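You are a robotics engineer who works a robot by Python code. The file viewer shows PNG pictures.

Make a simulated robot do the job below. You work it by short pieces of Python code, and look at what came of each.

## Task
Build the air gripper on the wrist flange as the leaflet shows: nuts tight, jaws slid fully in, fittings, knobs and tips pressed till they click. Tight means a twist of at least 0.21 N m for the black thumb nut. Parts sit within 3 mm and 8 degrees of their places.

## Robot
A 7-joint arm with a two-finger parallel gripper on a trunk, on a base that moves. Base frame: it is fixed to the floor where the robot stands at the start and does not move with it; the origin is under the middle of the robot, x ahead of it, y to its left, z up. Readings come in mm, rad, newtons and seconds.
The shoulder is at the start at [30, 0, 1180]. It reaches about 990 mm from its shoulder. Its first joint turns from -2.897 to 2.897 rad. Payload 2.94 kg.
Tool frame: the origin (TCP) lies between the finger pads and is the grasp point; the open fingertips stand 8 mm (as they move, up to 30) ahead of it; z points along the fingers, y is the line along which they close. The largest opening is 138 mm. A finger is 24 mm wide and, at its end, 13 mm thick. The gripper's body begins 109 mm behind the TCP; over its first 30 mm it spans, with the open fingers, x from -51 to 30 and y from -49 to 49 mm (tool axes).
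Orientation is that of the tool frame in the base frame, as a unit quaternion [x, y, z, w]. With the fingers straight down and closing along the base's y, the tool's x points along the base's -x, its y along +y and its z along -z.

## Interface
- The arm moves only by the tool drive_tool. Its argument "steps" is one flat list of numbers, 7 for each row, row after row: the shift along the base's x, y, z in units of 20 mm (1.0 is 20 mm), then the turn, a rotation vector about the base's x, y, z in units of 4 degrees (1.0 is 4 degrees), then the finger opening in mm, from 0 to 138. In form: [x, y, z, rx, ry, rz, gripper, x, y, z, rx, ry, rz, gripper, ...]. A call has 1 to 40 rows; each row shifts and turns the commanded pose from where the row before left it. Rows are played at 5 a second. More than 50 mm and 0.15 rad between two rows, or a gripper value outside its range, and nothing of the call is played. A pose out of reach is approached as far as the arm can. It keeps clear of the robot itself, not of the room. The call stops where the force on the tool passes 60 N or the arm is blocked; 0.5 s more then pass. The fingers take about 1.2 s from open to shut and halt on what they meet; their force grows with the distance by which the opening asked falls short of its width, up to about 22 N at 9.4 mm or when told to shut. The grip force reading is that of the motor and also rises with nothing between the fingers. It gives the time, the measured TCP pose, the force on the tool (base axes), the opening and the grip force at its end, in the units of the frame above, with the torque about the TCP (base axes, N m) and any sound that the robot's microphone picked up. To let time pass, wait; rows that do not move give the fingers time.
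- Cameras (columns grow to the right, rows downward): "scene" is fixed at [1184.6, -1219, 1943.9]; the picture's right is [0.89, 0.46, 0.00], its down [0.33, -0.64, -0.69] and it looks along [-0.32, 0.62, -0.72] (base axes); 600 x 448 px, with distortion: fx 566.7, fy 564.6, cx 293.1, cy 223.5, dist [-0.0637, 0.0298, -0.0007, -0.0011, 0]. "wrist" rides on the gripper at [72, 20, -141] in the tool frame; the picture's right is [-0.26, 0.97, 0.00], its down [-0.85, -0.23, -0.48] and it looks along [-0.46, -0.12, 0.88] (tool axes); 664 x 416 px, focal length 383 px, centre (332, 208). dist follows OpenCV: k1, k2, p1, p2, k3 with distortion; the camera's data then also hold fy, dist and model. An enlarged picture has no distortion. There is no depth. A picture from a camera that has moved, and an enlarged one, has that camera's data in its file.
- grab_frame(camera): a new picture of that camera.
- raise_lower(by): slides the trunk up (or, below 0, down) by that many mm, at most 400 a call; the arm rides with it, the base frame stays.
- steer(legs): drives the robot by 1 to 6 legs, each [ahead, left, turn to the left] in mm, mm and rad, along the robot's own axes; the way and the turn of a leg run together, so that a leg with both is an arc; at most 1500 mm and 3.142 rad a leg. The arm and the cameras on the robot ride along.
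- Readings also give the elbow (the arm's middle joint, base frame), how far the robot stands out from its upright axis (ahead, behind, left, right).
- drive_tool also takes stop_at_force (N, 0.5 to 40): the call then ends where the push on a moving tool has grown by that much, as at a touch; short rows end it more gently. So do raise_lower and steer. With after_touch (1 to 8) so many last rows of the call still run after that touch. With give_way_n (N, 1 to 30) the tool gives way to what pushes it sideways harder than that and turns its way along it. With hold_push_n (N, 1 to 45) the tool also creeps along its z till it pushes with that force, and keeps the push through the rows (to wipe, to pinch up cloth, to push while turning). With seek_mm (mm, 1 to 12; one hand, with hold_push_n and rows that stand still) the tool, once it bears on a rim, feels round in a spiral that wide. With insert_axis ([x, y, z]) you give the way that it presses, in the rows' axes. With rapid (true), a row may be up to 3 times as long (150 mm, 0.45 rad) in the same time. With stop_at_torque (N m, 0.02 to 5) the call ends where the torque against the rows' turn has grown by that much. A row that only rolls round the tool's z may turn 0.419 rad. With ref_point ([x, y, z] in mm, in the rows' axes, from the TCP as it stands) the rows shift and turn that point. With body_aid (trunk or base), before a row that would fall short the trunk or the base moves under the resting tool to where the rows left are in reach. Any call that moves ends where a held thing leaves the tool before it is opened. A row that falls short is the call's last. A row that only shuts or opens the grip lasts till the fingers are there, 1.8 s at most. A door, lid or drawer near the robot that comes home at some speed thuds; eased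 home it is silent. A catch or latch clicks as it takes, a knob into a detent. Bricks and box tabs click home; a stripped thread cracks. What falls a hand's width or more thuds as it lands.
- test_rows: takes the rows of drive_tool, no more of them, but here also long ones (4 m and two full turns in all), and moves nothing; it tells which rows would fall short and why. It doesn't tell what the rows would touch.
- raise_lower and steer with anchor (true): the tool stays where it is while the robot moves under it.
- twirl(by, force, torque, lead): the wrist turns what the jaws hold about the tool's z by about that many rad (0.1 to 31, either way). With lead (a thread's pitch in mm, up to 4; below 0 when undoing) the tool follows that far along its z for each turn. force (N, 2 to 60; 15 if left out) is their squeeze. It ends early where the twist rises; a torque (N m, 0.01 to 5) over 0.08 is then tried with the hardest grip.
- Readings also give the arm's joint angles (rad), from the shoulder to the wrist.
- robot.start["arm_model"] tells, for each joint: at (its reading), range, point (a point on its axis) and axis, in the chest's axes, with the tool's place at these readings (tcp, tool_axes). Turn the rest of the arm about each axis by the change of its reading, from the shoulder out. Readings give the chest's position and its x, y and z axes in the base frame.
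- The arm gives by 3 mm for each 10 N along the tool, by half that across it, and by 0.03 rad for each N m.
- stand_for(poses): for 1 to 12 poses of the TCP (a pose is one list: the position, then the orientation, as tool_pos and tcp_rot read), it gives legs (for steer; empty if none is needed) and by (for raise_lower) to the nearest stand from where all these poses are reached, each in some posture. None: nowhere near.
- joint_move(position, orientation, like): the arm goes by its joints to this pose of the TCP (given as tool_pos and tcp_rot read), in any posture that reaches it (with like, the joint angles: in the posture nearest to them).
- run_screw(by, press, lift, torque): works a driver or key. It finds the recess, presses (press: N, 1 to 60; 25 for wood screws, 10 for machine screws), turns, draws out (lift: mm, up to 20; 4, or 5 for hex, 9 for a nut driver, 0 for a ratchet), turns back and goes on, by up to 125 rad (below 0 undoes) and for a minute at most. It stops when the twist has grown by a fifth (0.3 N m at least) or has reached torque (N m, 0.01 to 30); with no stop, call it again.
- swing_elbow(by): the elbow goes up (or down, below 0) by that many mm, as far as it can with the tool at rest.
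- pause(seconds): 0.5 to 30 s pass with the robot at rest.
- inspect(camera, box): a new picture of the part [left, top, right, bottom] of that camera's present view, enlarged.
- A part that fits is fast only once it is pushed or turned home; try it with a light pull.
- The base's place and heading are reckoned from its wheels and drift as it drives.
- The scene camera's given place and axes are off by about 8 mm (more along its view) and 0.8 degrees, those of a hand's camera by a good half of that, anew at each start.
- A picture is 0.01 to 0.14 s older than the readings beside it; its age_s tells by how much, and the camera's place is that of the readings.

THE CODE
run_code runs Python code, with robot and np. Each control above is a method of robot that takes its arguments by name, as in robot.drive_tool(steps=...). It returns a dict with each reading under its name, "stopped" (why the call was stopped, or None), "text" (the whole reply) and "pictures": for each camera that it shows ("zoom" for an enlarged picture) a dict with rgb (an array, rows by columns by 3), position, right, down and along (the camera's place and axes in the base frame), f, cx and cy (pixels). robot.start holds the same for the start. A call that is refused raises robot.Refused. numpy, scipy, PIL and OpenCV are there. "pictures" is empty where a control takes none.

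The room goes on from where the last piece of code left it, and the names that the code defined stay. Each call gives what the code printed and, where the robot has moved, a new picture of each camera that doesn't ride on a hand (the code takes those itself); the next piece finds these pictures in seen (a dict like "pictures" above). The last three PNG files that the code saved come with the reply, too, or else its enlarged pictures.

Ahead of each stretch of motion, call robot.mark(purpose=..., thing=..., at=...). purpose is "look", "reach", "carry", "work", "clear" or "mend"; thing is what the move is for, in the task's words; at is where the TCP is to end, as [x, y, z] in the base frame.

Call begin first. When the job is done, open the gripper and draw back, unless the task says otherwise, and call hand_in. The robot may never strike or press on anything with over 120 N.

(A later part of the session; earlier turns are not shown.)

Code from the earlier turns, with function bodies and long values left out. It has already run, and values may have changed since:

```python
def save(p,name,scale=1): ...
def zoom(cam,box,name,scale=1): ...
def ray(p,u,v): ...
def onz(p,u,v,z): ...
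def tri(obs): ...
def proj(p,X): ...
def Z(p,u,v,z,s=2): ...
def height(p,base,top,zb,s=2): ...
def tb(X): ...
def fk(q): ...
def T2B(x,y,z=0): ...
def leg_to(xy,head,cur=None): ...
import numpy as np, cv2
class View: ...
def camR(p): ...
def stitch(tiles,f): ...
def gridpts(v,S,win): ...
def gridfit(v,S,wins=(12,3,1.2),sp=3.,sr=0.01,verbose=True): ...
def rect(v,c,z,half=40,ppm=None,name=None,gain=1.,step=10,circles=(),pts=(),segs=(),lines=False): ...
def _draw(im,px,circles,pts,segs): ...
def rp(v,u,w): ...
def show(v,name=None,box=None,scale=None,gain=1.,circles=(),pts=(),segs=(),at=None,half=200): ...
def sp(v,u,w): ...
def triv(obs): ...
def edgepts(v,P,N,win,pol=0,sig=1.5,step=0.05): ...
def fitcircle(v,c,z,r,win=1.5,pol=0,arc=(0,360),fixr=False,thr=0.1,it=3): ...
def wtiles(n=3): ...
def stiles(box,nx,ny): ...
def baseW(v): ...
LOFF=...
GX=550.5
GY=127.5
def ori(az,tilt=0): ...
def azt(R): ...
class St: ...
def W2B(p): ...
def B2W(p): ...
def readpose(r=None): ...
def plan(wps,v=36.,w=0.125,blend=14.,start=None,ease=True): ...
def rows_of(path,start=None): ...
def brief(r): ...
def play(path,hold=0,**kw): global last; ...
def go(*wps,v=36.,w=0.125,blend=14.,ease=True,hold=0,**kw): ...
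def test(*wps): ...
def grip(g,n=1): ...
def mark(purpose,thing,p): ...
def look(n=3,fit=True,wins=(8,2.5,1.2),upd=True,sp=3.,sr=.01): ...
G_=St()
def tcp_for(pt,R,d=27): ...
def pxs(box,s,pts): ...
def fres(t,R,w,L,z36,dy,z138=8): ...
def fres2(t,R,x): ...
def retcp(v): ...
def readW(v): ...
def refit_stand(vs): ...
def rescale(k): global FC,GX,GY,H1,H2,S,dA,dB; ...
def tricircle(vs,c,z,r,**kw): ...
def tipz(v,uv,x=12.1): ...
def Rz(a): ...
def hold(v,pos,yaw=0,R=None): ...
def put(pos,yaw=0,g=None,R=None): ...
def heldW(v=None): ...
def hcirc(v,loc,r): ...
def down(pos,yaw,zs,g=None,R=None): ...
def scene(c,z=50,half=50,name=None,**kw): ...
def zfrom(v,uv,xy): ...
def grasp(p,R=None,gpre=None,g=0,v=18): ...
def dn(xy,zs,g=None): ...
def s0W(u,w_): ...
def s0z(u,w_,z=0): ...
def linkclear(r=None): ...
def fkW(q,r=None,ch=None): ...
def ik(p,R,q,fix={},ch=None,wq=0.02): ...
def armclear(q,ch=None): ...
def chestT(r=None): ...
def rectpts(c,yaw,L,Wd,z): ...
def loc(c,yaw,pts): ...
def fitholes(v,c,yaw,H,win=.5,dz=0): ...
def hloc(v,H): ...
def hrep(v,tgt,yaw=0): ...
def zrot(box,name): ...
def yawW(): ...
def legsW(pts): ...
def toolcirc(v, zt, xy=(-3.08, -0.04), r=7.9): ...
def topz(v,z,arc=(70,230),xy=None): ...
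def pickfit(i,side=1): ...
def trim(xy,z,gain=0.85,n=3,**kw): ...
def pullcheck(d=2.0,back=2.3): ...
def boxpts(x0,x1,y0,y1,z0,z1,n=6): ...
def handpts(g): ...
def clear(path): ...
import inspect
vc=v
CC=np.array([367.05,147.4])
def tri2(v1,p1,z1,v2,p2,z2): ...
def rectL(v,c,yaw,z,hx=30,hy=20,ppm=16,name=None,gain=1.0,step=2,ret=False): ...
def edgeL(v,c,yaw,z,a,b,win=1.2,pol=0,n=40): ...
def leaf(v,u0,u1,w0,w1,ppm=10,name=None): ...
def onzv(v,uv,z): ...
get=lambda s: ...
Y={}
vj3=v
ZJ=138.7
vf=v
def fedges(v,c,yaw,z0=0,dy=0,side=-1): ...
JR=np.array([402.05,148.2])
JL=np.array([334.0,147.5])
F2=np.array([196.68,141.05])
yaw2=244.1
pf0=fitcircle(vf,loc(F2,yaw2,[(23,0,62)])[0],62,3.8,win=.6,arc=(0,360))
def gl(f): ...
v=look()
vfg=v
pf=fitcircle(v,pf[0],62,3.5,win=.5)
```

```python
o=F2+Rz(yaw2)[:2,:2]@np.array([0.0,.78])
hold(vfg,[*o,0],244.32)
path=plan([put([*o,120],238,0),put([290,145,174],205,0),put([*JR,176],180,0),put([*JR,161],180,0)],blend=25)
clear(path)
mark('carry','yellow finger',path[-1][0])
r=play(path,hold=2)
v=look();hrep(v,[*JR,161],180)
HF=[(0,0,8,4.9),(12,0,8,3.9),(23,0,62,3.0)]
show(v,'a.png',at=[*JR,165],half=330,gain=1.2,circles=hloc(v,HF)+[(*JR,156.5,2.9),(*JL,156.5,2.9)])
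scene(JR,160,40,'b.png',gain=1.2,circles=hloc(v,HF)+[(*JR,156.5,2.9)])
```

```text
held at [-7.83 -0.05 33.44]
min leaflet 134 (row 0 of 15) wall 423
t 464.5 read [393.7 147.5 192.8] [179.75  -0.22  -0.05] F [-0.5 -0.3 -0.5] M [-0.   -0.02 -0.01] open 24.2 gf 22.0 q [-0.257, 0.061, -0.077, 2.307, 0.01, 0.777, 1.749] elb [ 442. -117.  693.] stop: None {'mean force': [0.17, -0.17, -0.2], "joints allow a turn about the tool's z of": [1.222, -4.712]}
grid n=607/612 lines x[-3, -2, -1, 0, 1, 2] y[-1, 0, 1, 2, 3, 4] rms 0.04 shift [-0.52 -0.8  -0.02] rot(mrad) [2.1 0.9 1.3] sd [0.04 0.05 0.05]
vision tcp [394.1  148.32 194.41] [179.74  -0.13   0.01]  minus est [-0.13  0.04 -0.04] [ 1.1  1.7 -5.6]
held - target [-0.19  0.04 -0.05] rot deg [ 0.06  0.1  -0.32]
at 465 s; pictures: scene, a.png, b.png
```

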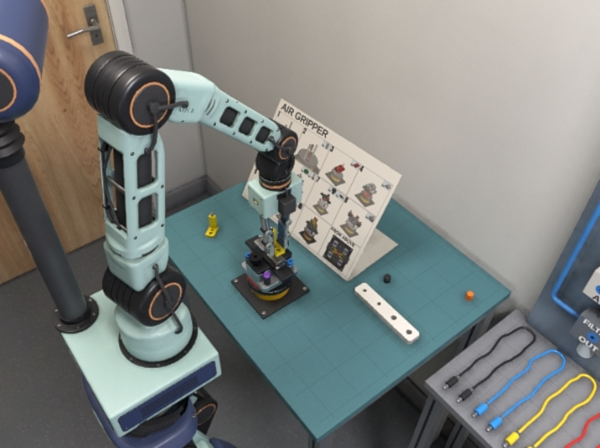

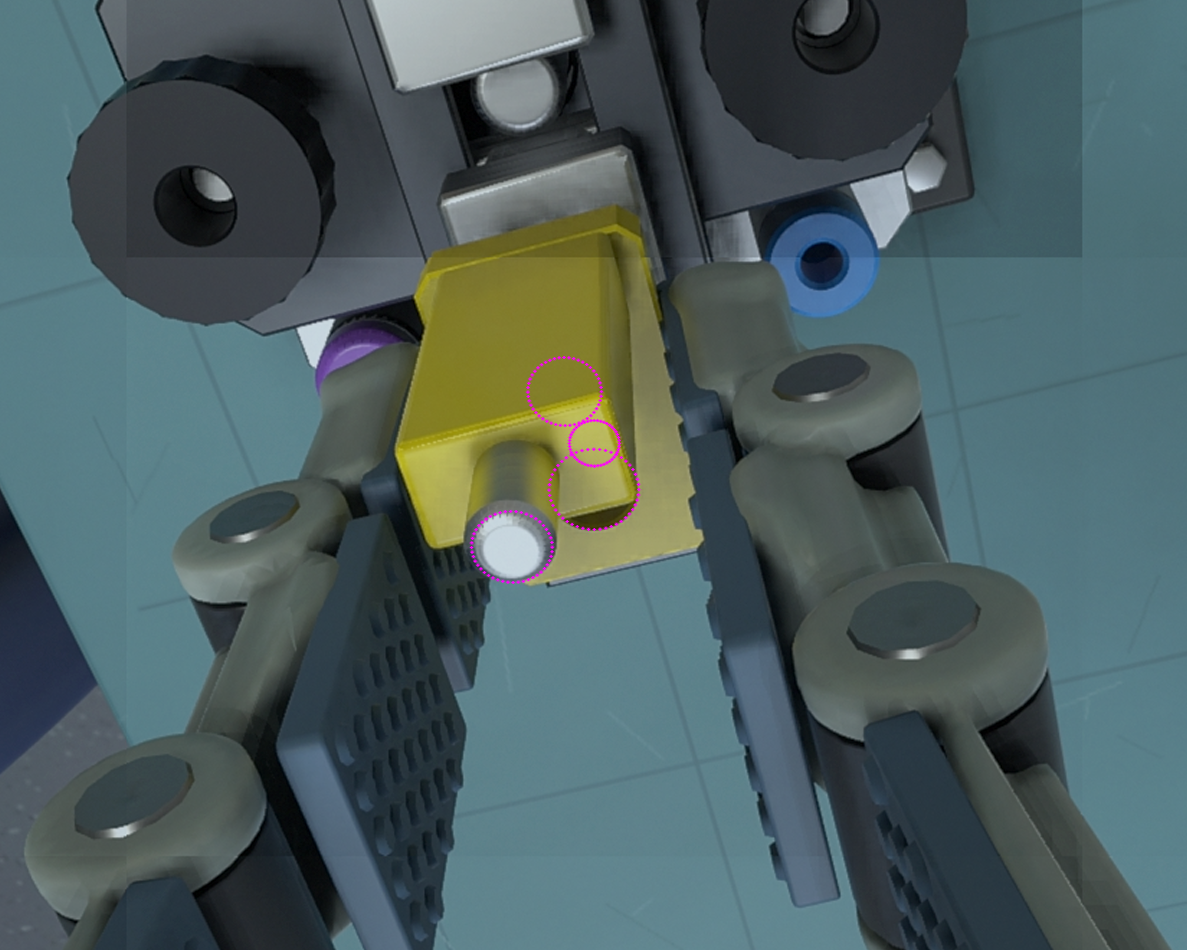

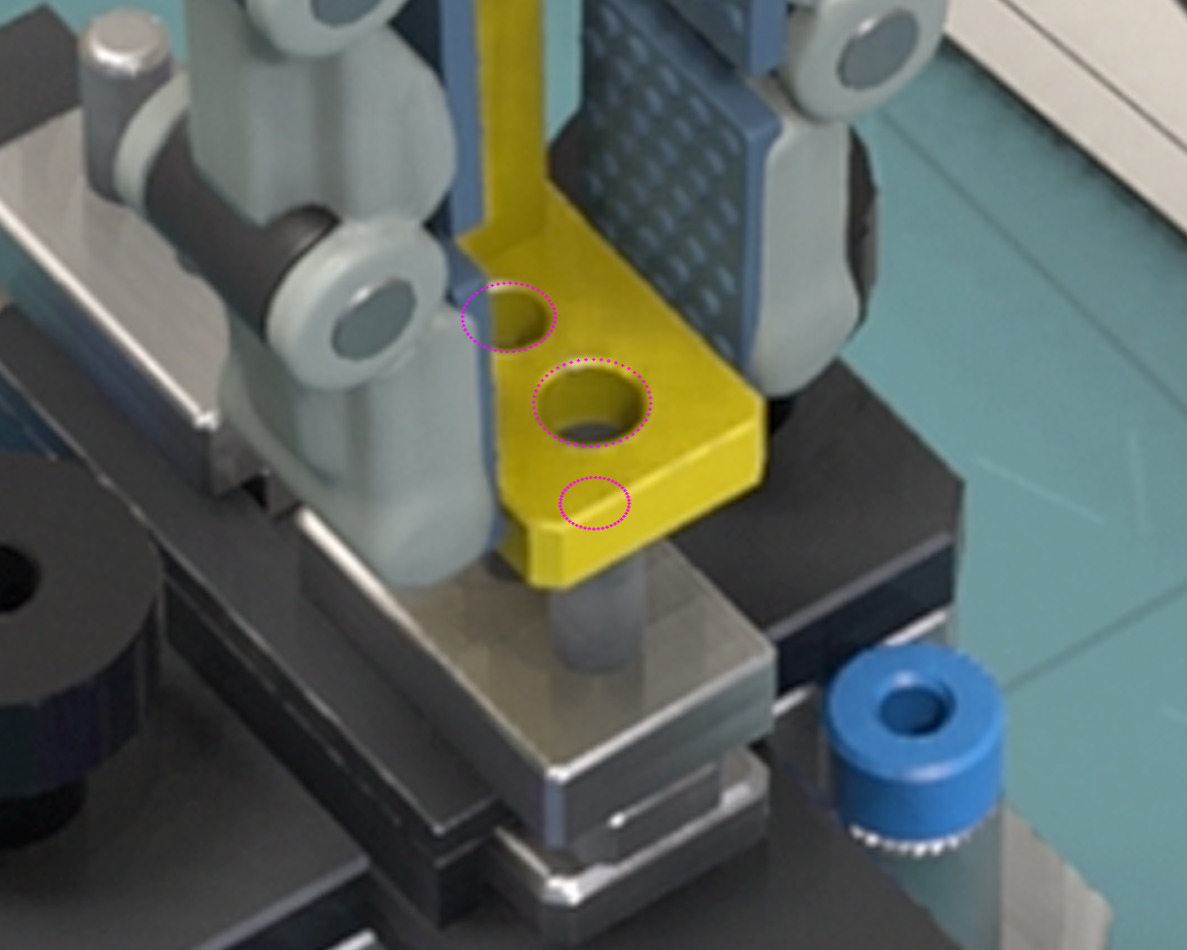

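```python
p=heldW()[0]
mark('carry','yellow finger',put([*JR,ZJ],180,0)[0])
r=play(dn(p[:2],[159,157.3,156,154.5,152,149,146.5,145,143.5,141.5,140,139,138,137,136.3]),hold=1,stop_at_force=6)
v=look();hrep(v,[*JR,ZJ],180)
scene(JR,150,40,'b.png',gain=1.2,circles=hloc(v,HF)+[(*JR,156.5,2.9)])
```

```text
t 468.3 read [393.9 148.4 171.6] [179.75  -0.09  -0.14] F [ 0.6 -0.5  0. ] M [-0.01 -0.04 -0.05] open 24.2 gf 22.1 q [-0.257, 0.11, -0.075, 2.332, 0.016, 0.703, 1.745] elb [438. -99. 690.] stop: stopped in row 16: the force on the tool changed by as much as was asked; the commanded pose now lies on the row's line, as far along as the tool got {"joints allow a turn about the tool's z of": [1.222, -4.887], 'stopped in row 16': "the force on the tool changed by as much as was asked; the commanded pose now lies on the row's line, as far along as the tool got"}
grid n=553/564 lines x[-3, -2, -1, 0, 1, 2] y[-1, 0, 1, 2, 3, 4] rms 0.05 shift [ 1.16 -1.21  0.04] rot(mrad) [1.3 1.4 0.6] sd [0.04 0.05 0.05]
vision tcp [393.19 148.25 171.98] [179.77  -0.11   0.01]  minus est [-0.7  -0.2   0.39] [2.6 0.4 0.4]
held - target [-1.09 -0.03 -0.18] rot deg [ 0.07  0.08 -0.29]
at 468 s; pictures: scene, b.png
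```

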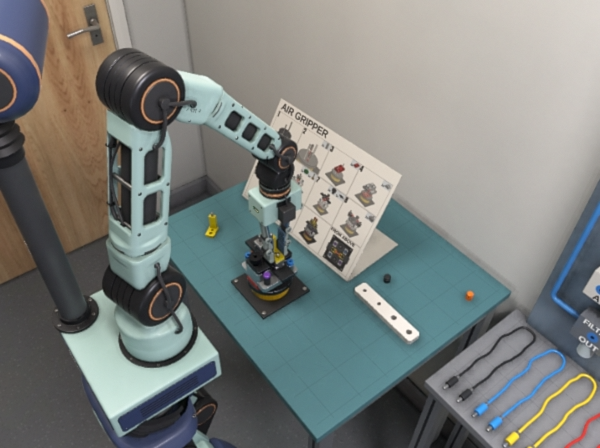

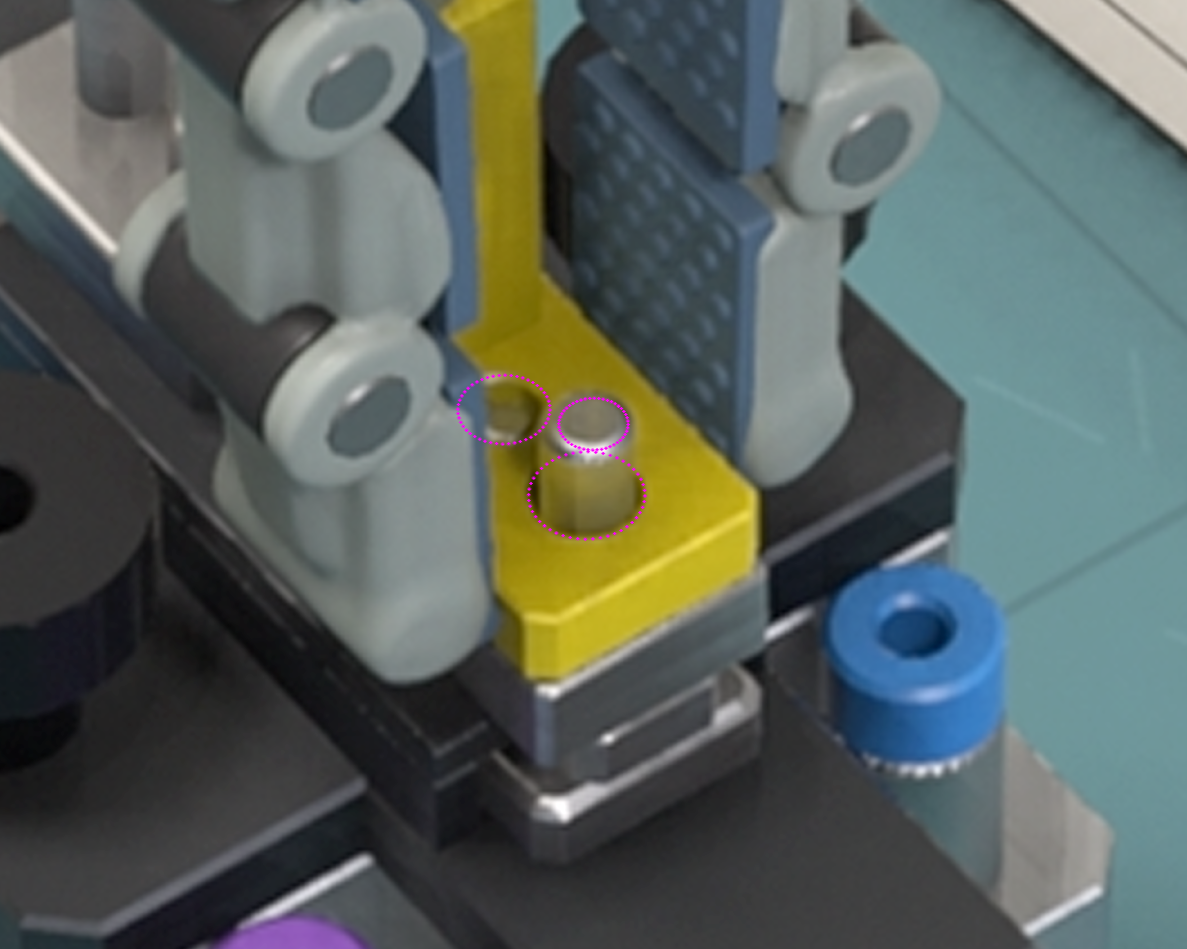

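```python
F1=Y['b1'][:2]+Rz(128)[:2,:2]@np.array([.1,0]);yaw1=127.35
g=F1+Rz(yaw1)[:2,:2]@np.array([9,0])
p0=G_.p.copy();R=G_.Rt.copy()
mark('clear','yellow finger',p0+[0,0,68])
r=play([(p0,R,32)])
path=plan([(p0+[0,0,72],R,34),(np.array([320,143,246.]),R,36),(np.array([200,134,210.]),ori(255),38),(np.array([*g,135]),ori(yaw1+180),38),(np.array([*g,56]),ori(yaw1+180),38)],blend=25)
mark('reach','yellow finger',path[-1][0])
r=play(path,hold=1)
v=look();vf=v
HFh=[(0,0,8,4.9),(12,0,8,3.9)]
s=fitholes(v,F1,yaw1,HFh,win=.45)
show(v,'a.png',at=[*g,25],half=320,gain=1.2,circles=loc(s[:2],s[2],HF))
vsj=scene(CC,160,60,'b.png')
```

```text
t 468.9 read [393.8 148.3 171.6] [179.75  -0.09  -0.14] F [-0.4 -0.7  0.1] M [0.01 0.01 0.  ] open 32.3 gf 0.1 q [-0.257, 0.11, -0.075, 2.332, 0.016, 0.703, 1.745] elb [438. -99. 690.] stop: None {'mean force': [-0.03, -0.19, 0.01], "joints allow a turn about the tool's z of": [1.222, -4.887]}
t 474.8 read [122.  131.3  54. ] [307.18   0.14  -0.18] F [0.2 0.1 0.4] M [ 0.02 -0.02 -0.02] open 37.3 gf 0.1 q [-0.571, 0.644, 0.319, 1.977, -0.358, 0.572, 0.483] elb [315.  26. 603.] stop: None {"joints allow a turn about the tool's z of": [3.665, -4.189]}
grid n=332/336 lines x[-7, -6, -5, -4] y[-1, 0, 1, 2] rms 0.05 shift [-0.53 -0.9  -0.8 ] rot(mrad) [-2.   2.7  0.4] sd [0.06 0.05 0.04]
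vision tcp [121.91 130.17  54.86] [307.25   0.09   0.12]  minus est [ 0.06 -0.42 -1.14] [-0.   2.7 -1.8]
2 [127.33 123.79 127.91] 0.03
at 475 s; pictures: scene, a.png, b.png
```

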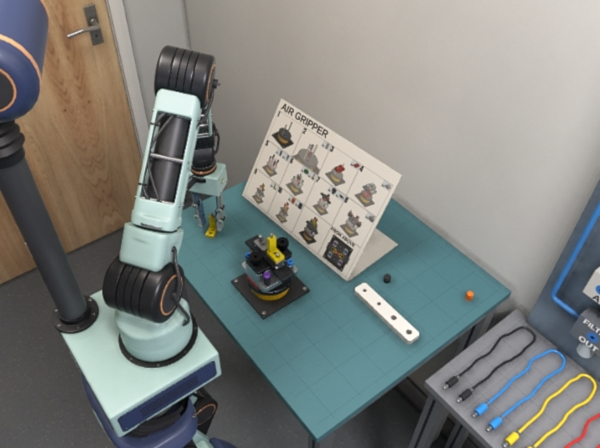

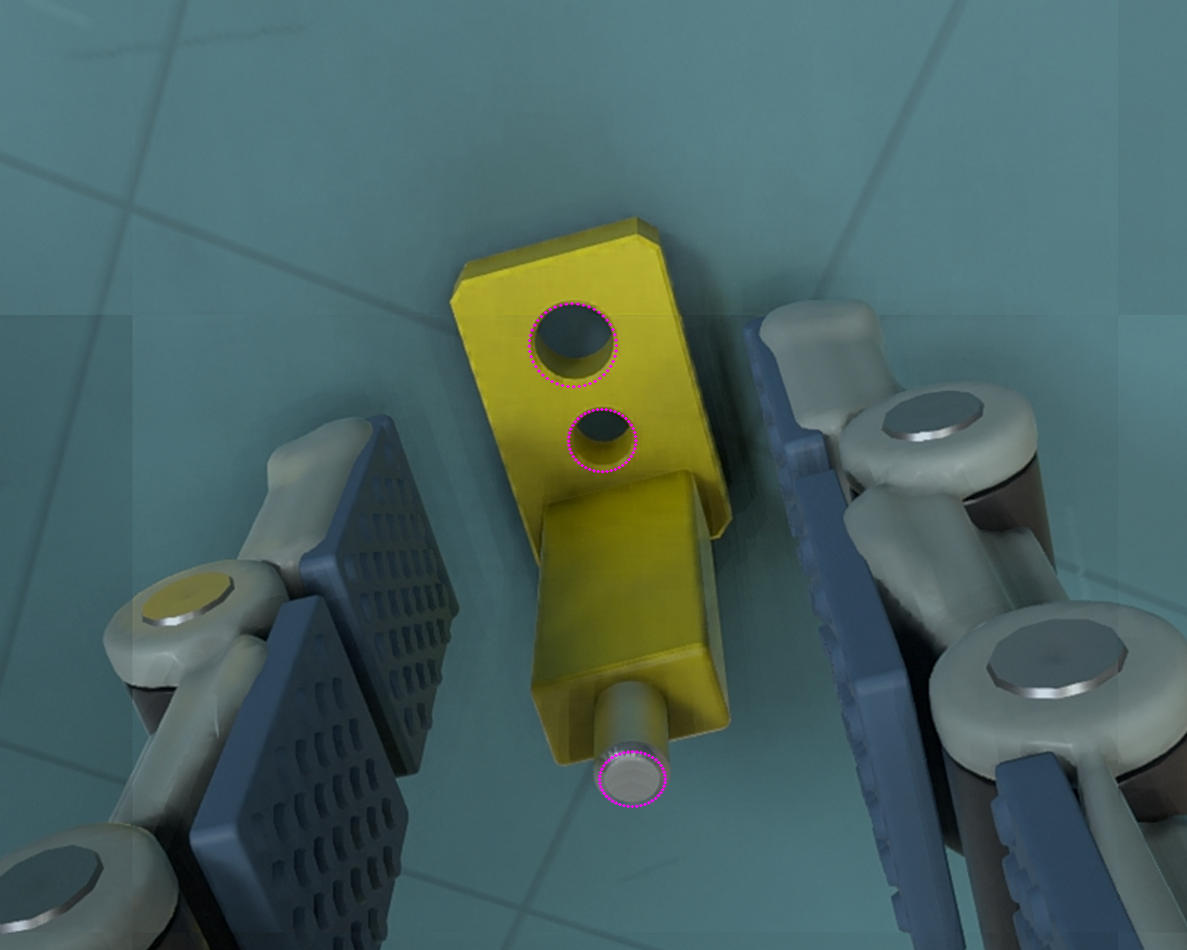

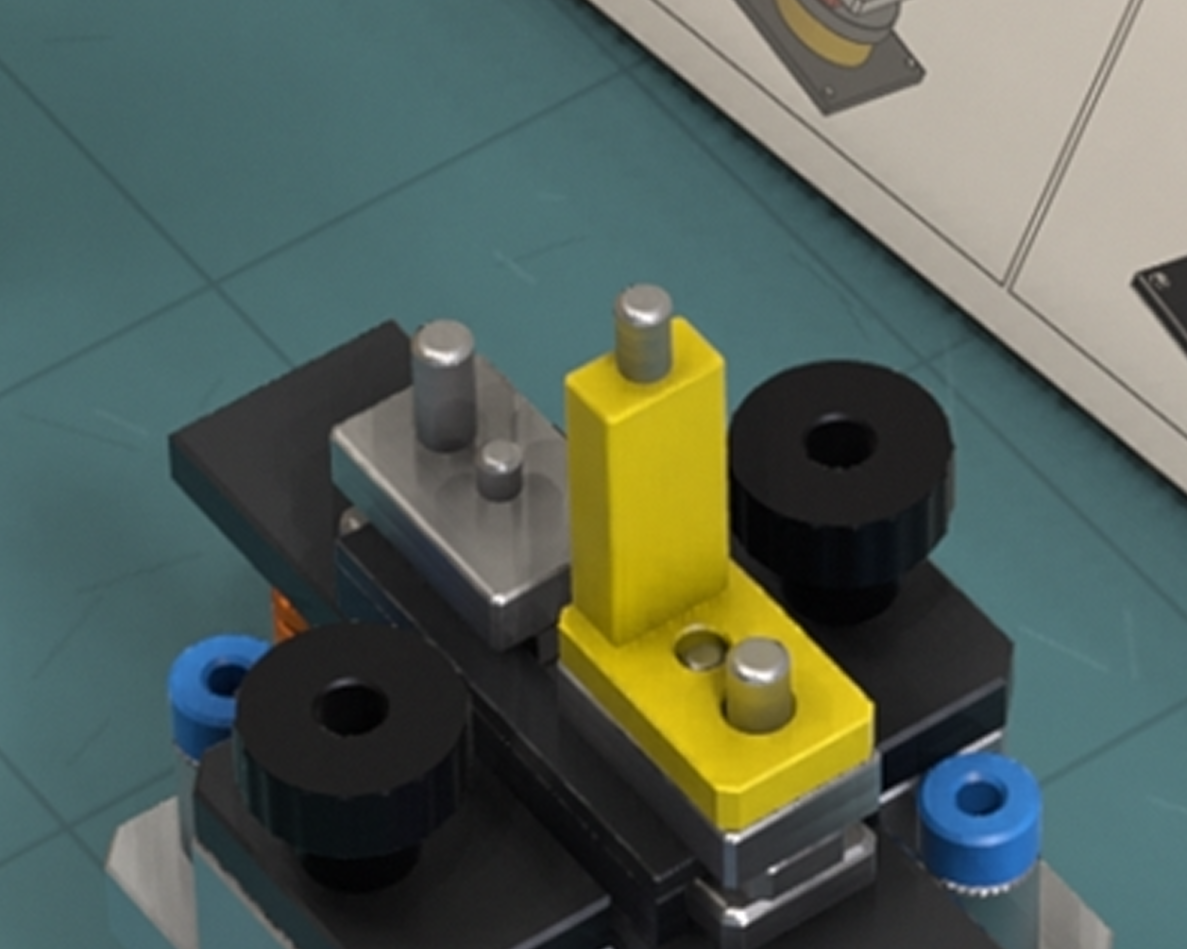

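```python
print(fedges(vf,F1,yaw1,side=1),fedges(vf,F1,yaw1,side=-1)['side'])
t=g+(G_.p[:2]-g)*.2
mark('reach','yellow finger',[*g,33.4])
r=grasp(np.array([*t,33.7]),gpre=35)
v=look();vfg=v
print(edgeL(v,F1,yaw1,8,(-9.6,-8),(-9.6,8),win=1.2),edgeL(v,F1,yaw1,0,(-10,-8),(-10,8),win=1.0),edgeL(v,F1,yaw1,8,(-7,-11.8),(16,-11.8),win=1.5))
for h in HFh:
    l=loc(F1,yaw1,[h])[0];o=fitcircle(v,l,8,h[3]-.45,win=1.0);o=fitcircle(v,o[0],8,h[3],win=.25);print(o,Rz(-yaw1)[:2,:2]@(o[0][:2]-F1))
rectL(v,F1,yaw1,8.0,hx=34,hy=20,name='a.png')
for c in (JL,JR): print(fitcircle(vsj,c,156.5,2.9,win=.9))
```

```text
{'side': (array([ 9.  , 12.16]), 0.19, 31), 'outer': (array([-10.18,   0.  ]), 0.08, 40), 'inner': (array([27.07,  0.  ]), -0.07, 22)} (array([  9.  , -11.99]), 0.18, 39)
t 476.6 read [121.3 129.7  34.6] [307.26  -0.18  -0.14] F [ 0.6  0.4 -0.3] M [-0.02  0.01  0.02] open 23.9 gf 21.9 q [-0.595, 0.691, 0.295, 1.969, -0.375, 0.536, 0.501] elb [301.  34. 593.] stop: None {'mean force': [0.14, 0.08, 0.28], "joints allow a turn about the tool's z of": [3.665, -4.189]}
grid n=314/318 lines x[-7, -6, -5, -4] y[-1, 0, 1, 2] rms 0.06 shift [-0.69 -0.25 -1.05] rot(mrad) [-2.6  0.7  1.4] sd [0.06 0.04 0.04]
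vision tcp [120.06 129.51  34.24] [307.27  -0.06   0.1 ]  minus est [-1.81 -1.    0.54] [-1.8 -2.   0.4]
(array([-9.85,  0.  ]), -0.26, 39) (array([-9.51,  0.  ]), -0.3, 38) (array([  4.5 , -10.67]), 0.27, 15)
(array([125.97909861, 122.65373757,   8.        ,   4.7708366 ]), 88, 120) [0.1858512  1.54114837]
(array([118.1797722 , 132.39799437,   8.        ,   3.82582993]), 82, 120) [12.66370681  1.82951023]
(array([333.8505472 , 147.60394122, 156.5       ,   3.63028245]), 91, 120)
(array([402.09732605, 148.29321618, 156.5       ,   3.8463783 ]), 98, 120)
at 477 s; pictures: scene, a.png
```

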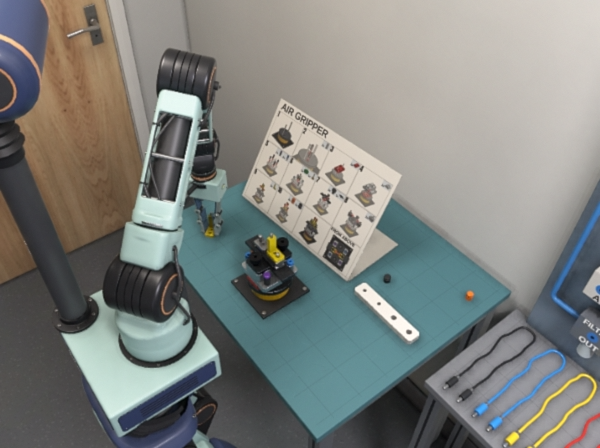

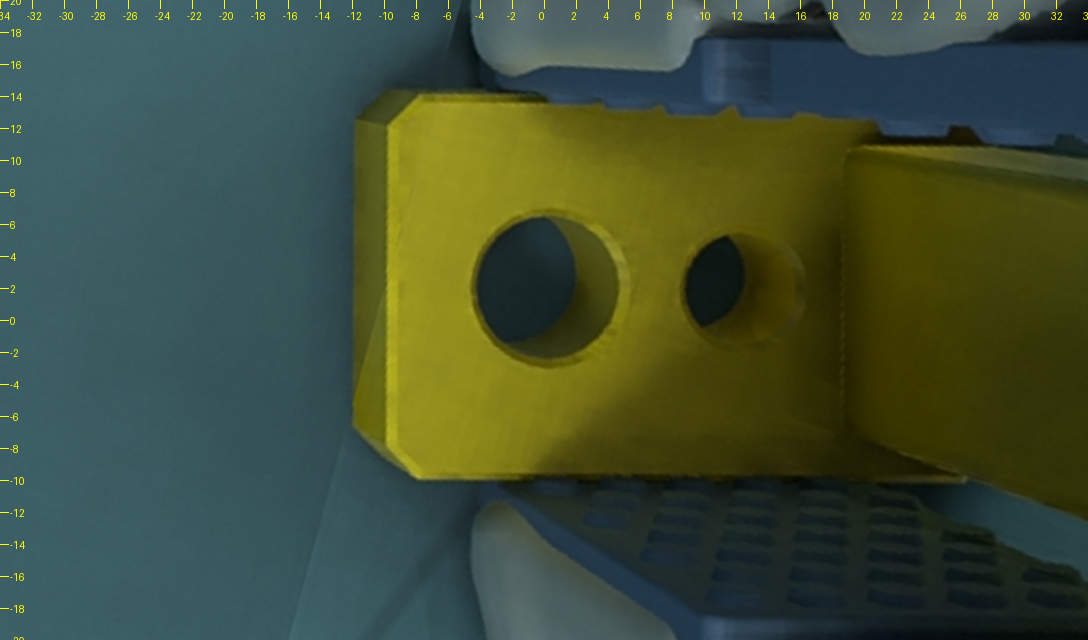

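```python
o=F1+Rz(yaw1)[:2,:2]@np.array([.45,2.08])
hold(vfg,[*o,0],127.1)
JL=np.array([333.9,147.55])
path=plan([put([*o,70],112,0),put([235,140,172],35,0),put([305,147.5,177],0,0),put([*JL,175],0,0),put([*JL,161],0,0)],blend=18)
clear(path)
mark('carry','yellow finger',path[-1][0])
r=play(path,hold=2)
v=look();hrep(v,[*JL,161],0)
show(v,'a.png',at=[*JL,165],half=330,gain=1.2,circles=hloc(v,HF)+[(*JL,156.5,2.9)])
scene(JL,160,40,'b.png',gain=1.2,circles=hloc(v,HF)+[(*JL,156.5,2.9)])
```

```text
held at [ 8.74 -0.07 34.25]
min leaflet 132 (row 0 of 22) wall 417
t 481.5 read [344.2 149.5 197.6] [180.44  -0.09  -0.14] F [-1.3 -0.6  0.3] M [-0.02  0.02 -0.03] open 23.9 gf 21.9 q [-0.456, 0.089, -0.133, 2.262, 0.017, 0.796, 1.874] elb [ 428. -109.  689.] stop: None {'mean force': [-0.26, 0.3, -0.22], "joints allow a turn about the tool's z of": [1.047, -4.887]}
grid n=671/678 lines x[-4, -3, -2, -1, 0, 1, 2] y[-1, 0, 1, 2, 3, 4] rms 0.04 shift [-0.1  -0.38 -0.67] rot(mrad) [ 0.4 -0.   1.5] sd [0.03 0.04 0.04]
vision tcp [344.46 148.65 197.49] [180.53   0.03  -0.1 ]  minus est [1.78 1.06 2.25] [-3.4 -1.5  6.2]
held - target [1.84 0.89 2.24] rot deg [-0.2  -0.09  0.36]
at 482 s; pictures: scene, a.png, b.png
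```

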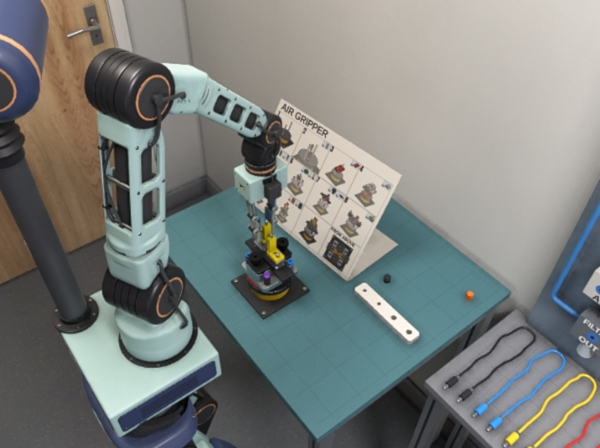

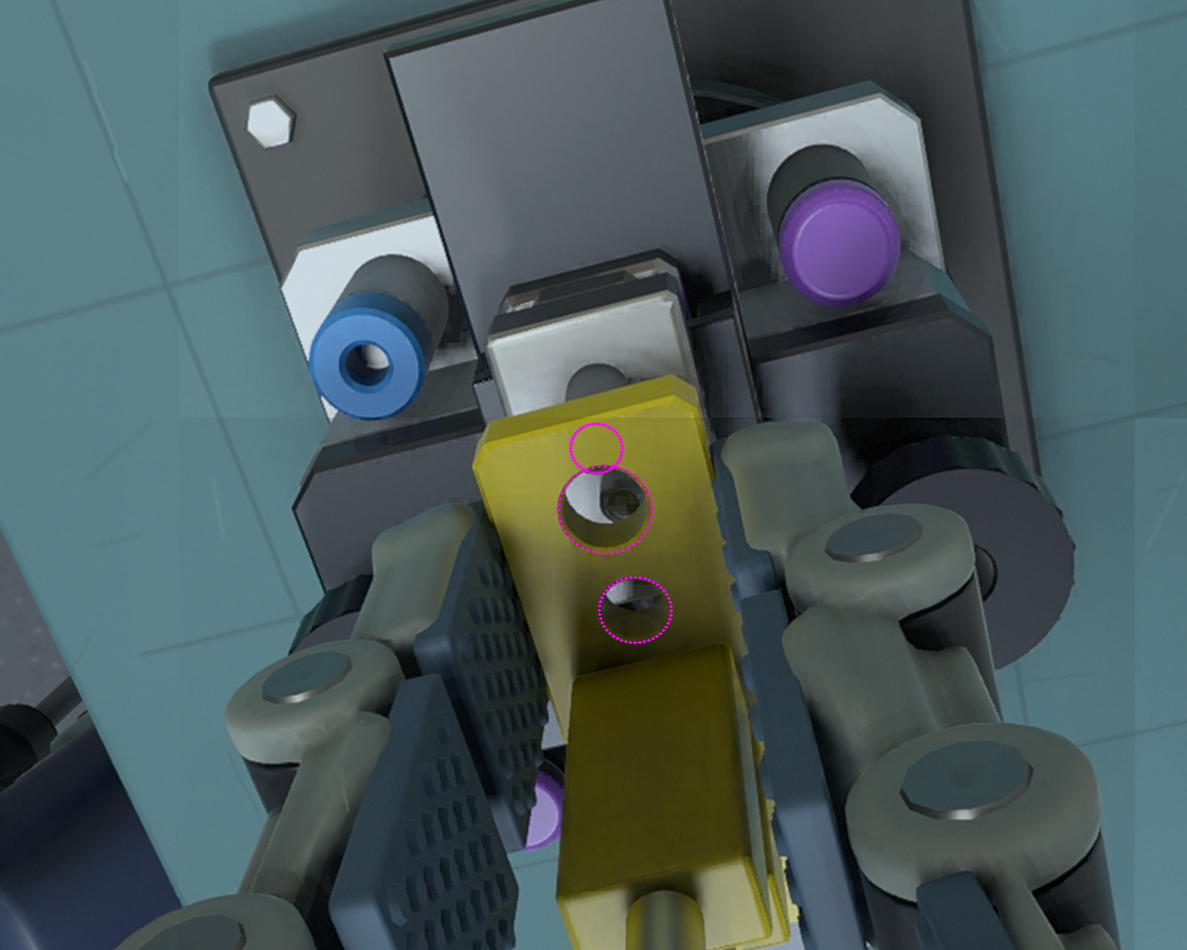

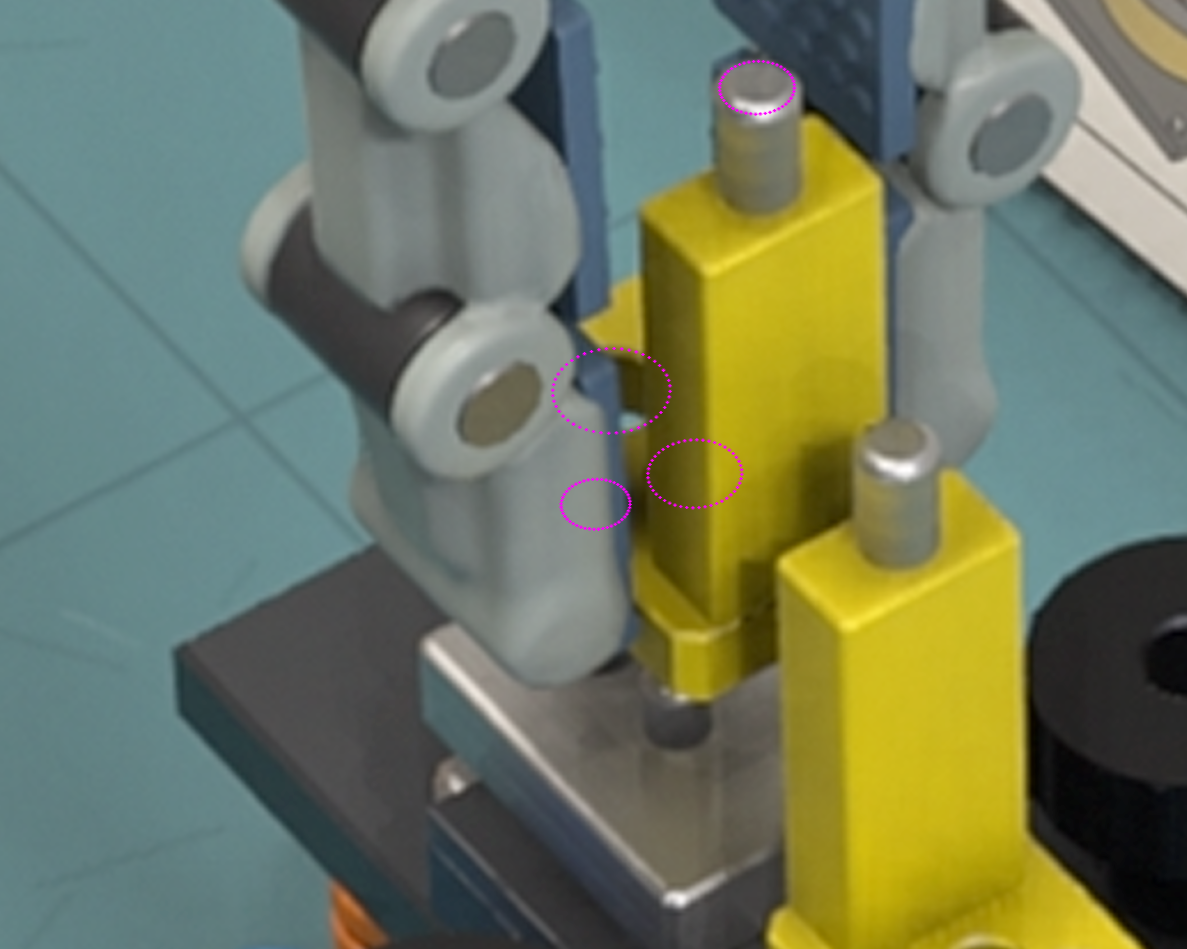

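```python
print(edgeL(v,JL,0,ZJ,(-9.7,-9),(-9.7,9),pol=1,win=1),edgeL(vj3,JL,0,ZJ,(-9.7,-9),(-9.7,9),pol=1,win=1),edgeL(v,JL,0,ZJ,(-8,-11.6),(-3,-11.6),pol=1,win=1))
mark('carry','yellow finger',put([*JL,ZJ],0,0)[0])
r=trim(JL,158.7,gain=.75)
v=look();hrep(v,[*JL,158.7],0)
p=heldW()[0]
if np.linalg.norm(p[:2]-JL)<.9:
    t=p[:2]+(JL-p[:2])*.6
    r=play(dn(t,[157.3,156,154.5,152,149,146.5,145,143.5,141.5,140,139,138,137,136.3,135.6]),hold=1,stop_at_force=6)
    v=look();hrep(v,[*JL,ZJ],0)
show(v,'a.png',at=[*JL,150],half=330,gain=1.2,circles=hloc(v,HF)+[(*JL,156.5,2.9)])
```

```text
(array([-10.33,   0.  ]), 0.69, 34) (array([-9.77,  0.  ]), 1.04, 29) (array([ -5.5 , -10.94]), 0.12, 36)
t 482.4 read [342.8 148.  190.8] [180.44  -0.09  -0.14] F [-0.1 -0.9  0. ] M [-0.01  0.01 -0.02] open 23.9 gf 21.7 q [-0.459, 0.101, -0.131, 2.267, 0.019, 0.778, 1.876] elb [ 427. -104.  690.] stop: None {"joints allow a turn about the tool's z of": [1.047, -4.887]}
grid n=664/666 lines x[-4, -3, -2, -1, 0, 1, 2] y[-1, 0, 1, 2, 3, 4] rms 0.04 shift [ 0.86 -1.04 -0.85] rot(mrad) [2.7 0.7 0.7] sd [0.03 0.04 0.04]
vision tcp [342.35 148.82 191.98] [180.54   0.02  -0.07]  minus est [-0.73  0.83 -0.97] [0.5 0.3 0.2]
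held - target [-0.28  1.07 -0.97] rot deg [-0.17 -0.07  0.37]
at 482 s; pictures: scene, a.png
```

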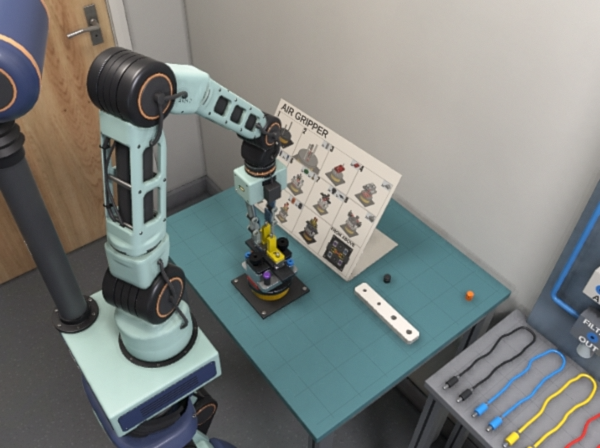

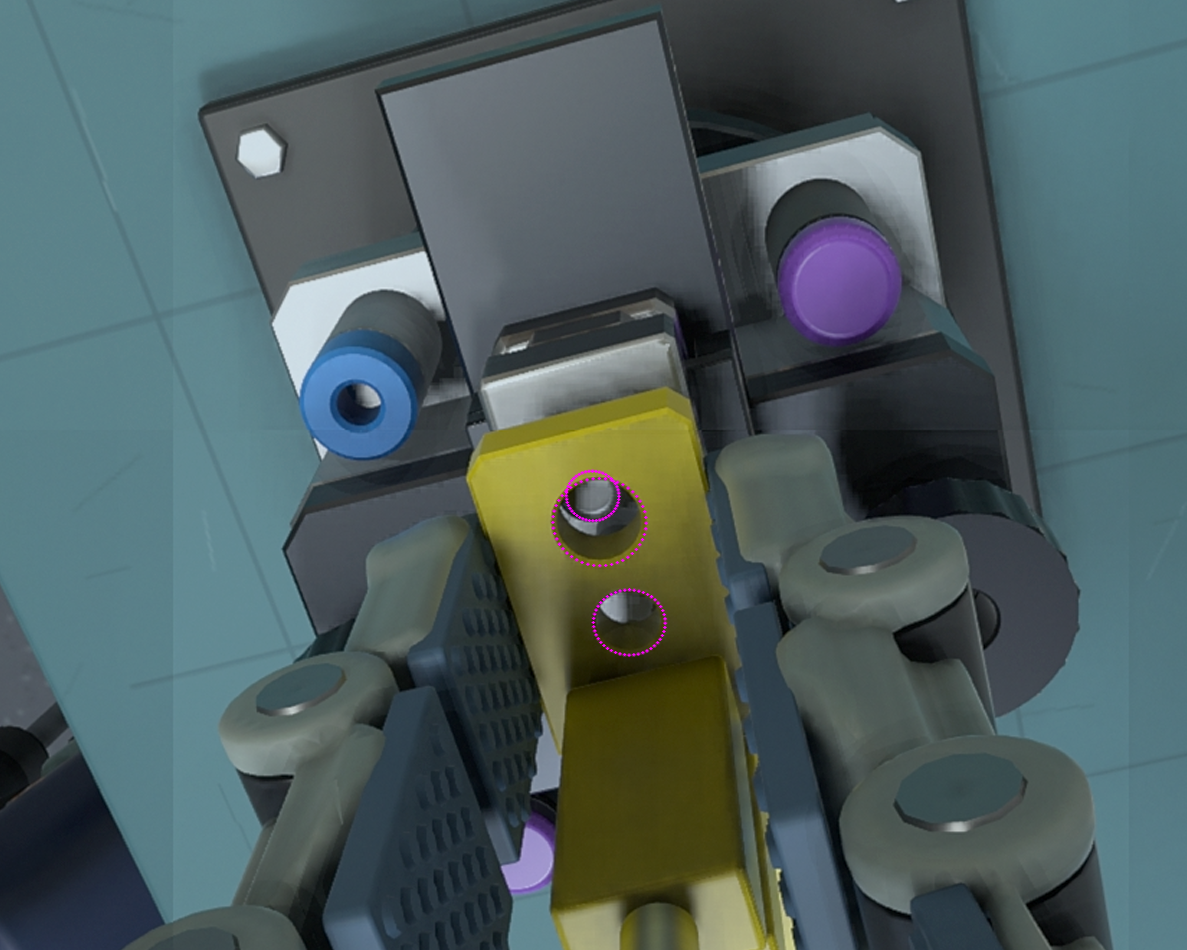

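```python
p=heldW()[0];t=p[:2]+np.array([.1,-.75])
r=play(dn(t,[157.5,156.8,155.8,154.5,152,149,146.5,145,143.5,141.5,140,139,138,137,136.3,135.6]),hold=1,stop_at_force=6)
v=look();vfp=v;hrep(v,[*JL,ZJ],0)
show(v,'a.png',at=[*JL,150],half=330,gain=1.2,circles=hloc(v,HF)+[(*JL,156.5,2.9)])
vk=scene([523,392],10,25,'b.png',gain=2.5)
vtb=scene([688,513],10,25,'c.png',gain=1.2)
```

```text
t 486.1 read [343.7 147.3 172.5] [180.44  -0.09  -0.14] F [-0.8  0.9  1. ] M [ 0.01  0.03 -0.06] open 23.9 gf 21.1 q [-0.456, 0.138, -0.127, 2.292, 0.028, 0.717, 1.869] elb [419. -93. 686.] stop: stopped in row 16: the force on the tool changed by as much as was asked; the commanded pose now lies on the row's line, as far along as the tool got {"joints allow a turn about the tool's z of": [1.222, -5.061], 'stopped in row 16': "the force on the tool changed by as much as was asked; the commanded pose now lies on the row's line, as far along as the tool got"}
grid n=625/630 lines x[-4, -3, -2, -1, 0, 1, 2] y[-1, 0, 1, 2, 3, 4] rms 0.05 shift [-0.4  -0.62 -0.27] rot(mrad) [1.6 0.8 0.8] sd [0.03 0.04 0.04]
vision tcp [342.73 147.36 172.74] [180.53  -0.    -0.07]  minus est [-1.02  0.03  0.25] [ 1.2 -1.5  1.6]
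held - target [ 0.08 -0.38 -0.21] rot deg [-0.16 -0.06  0.36]
at 486 s; pictures: scene, a.png, b.png, c.png
```

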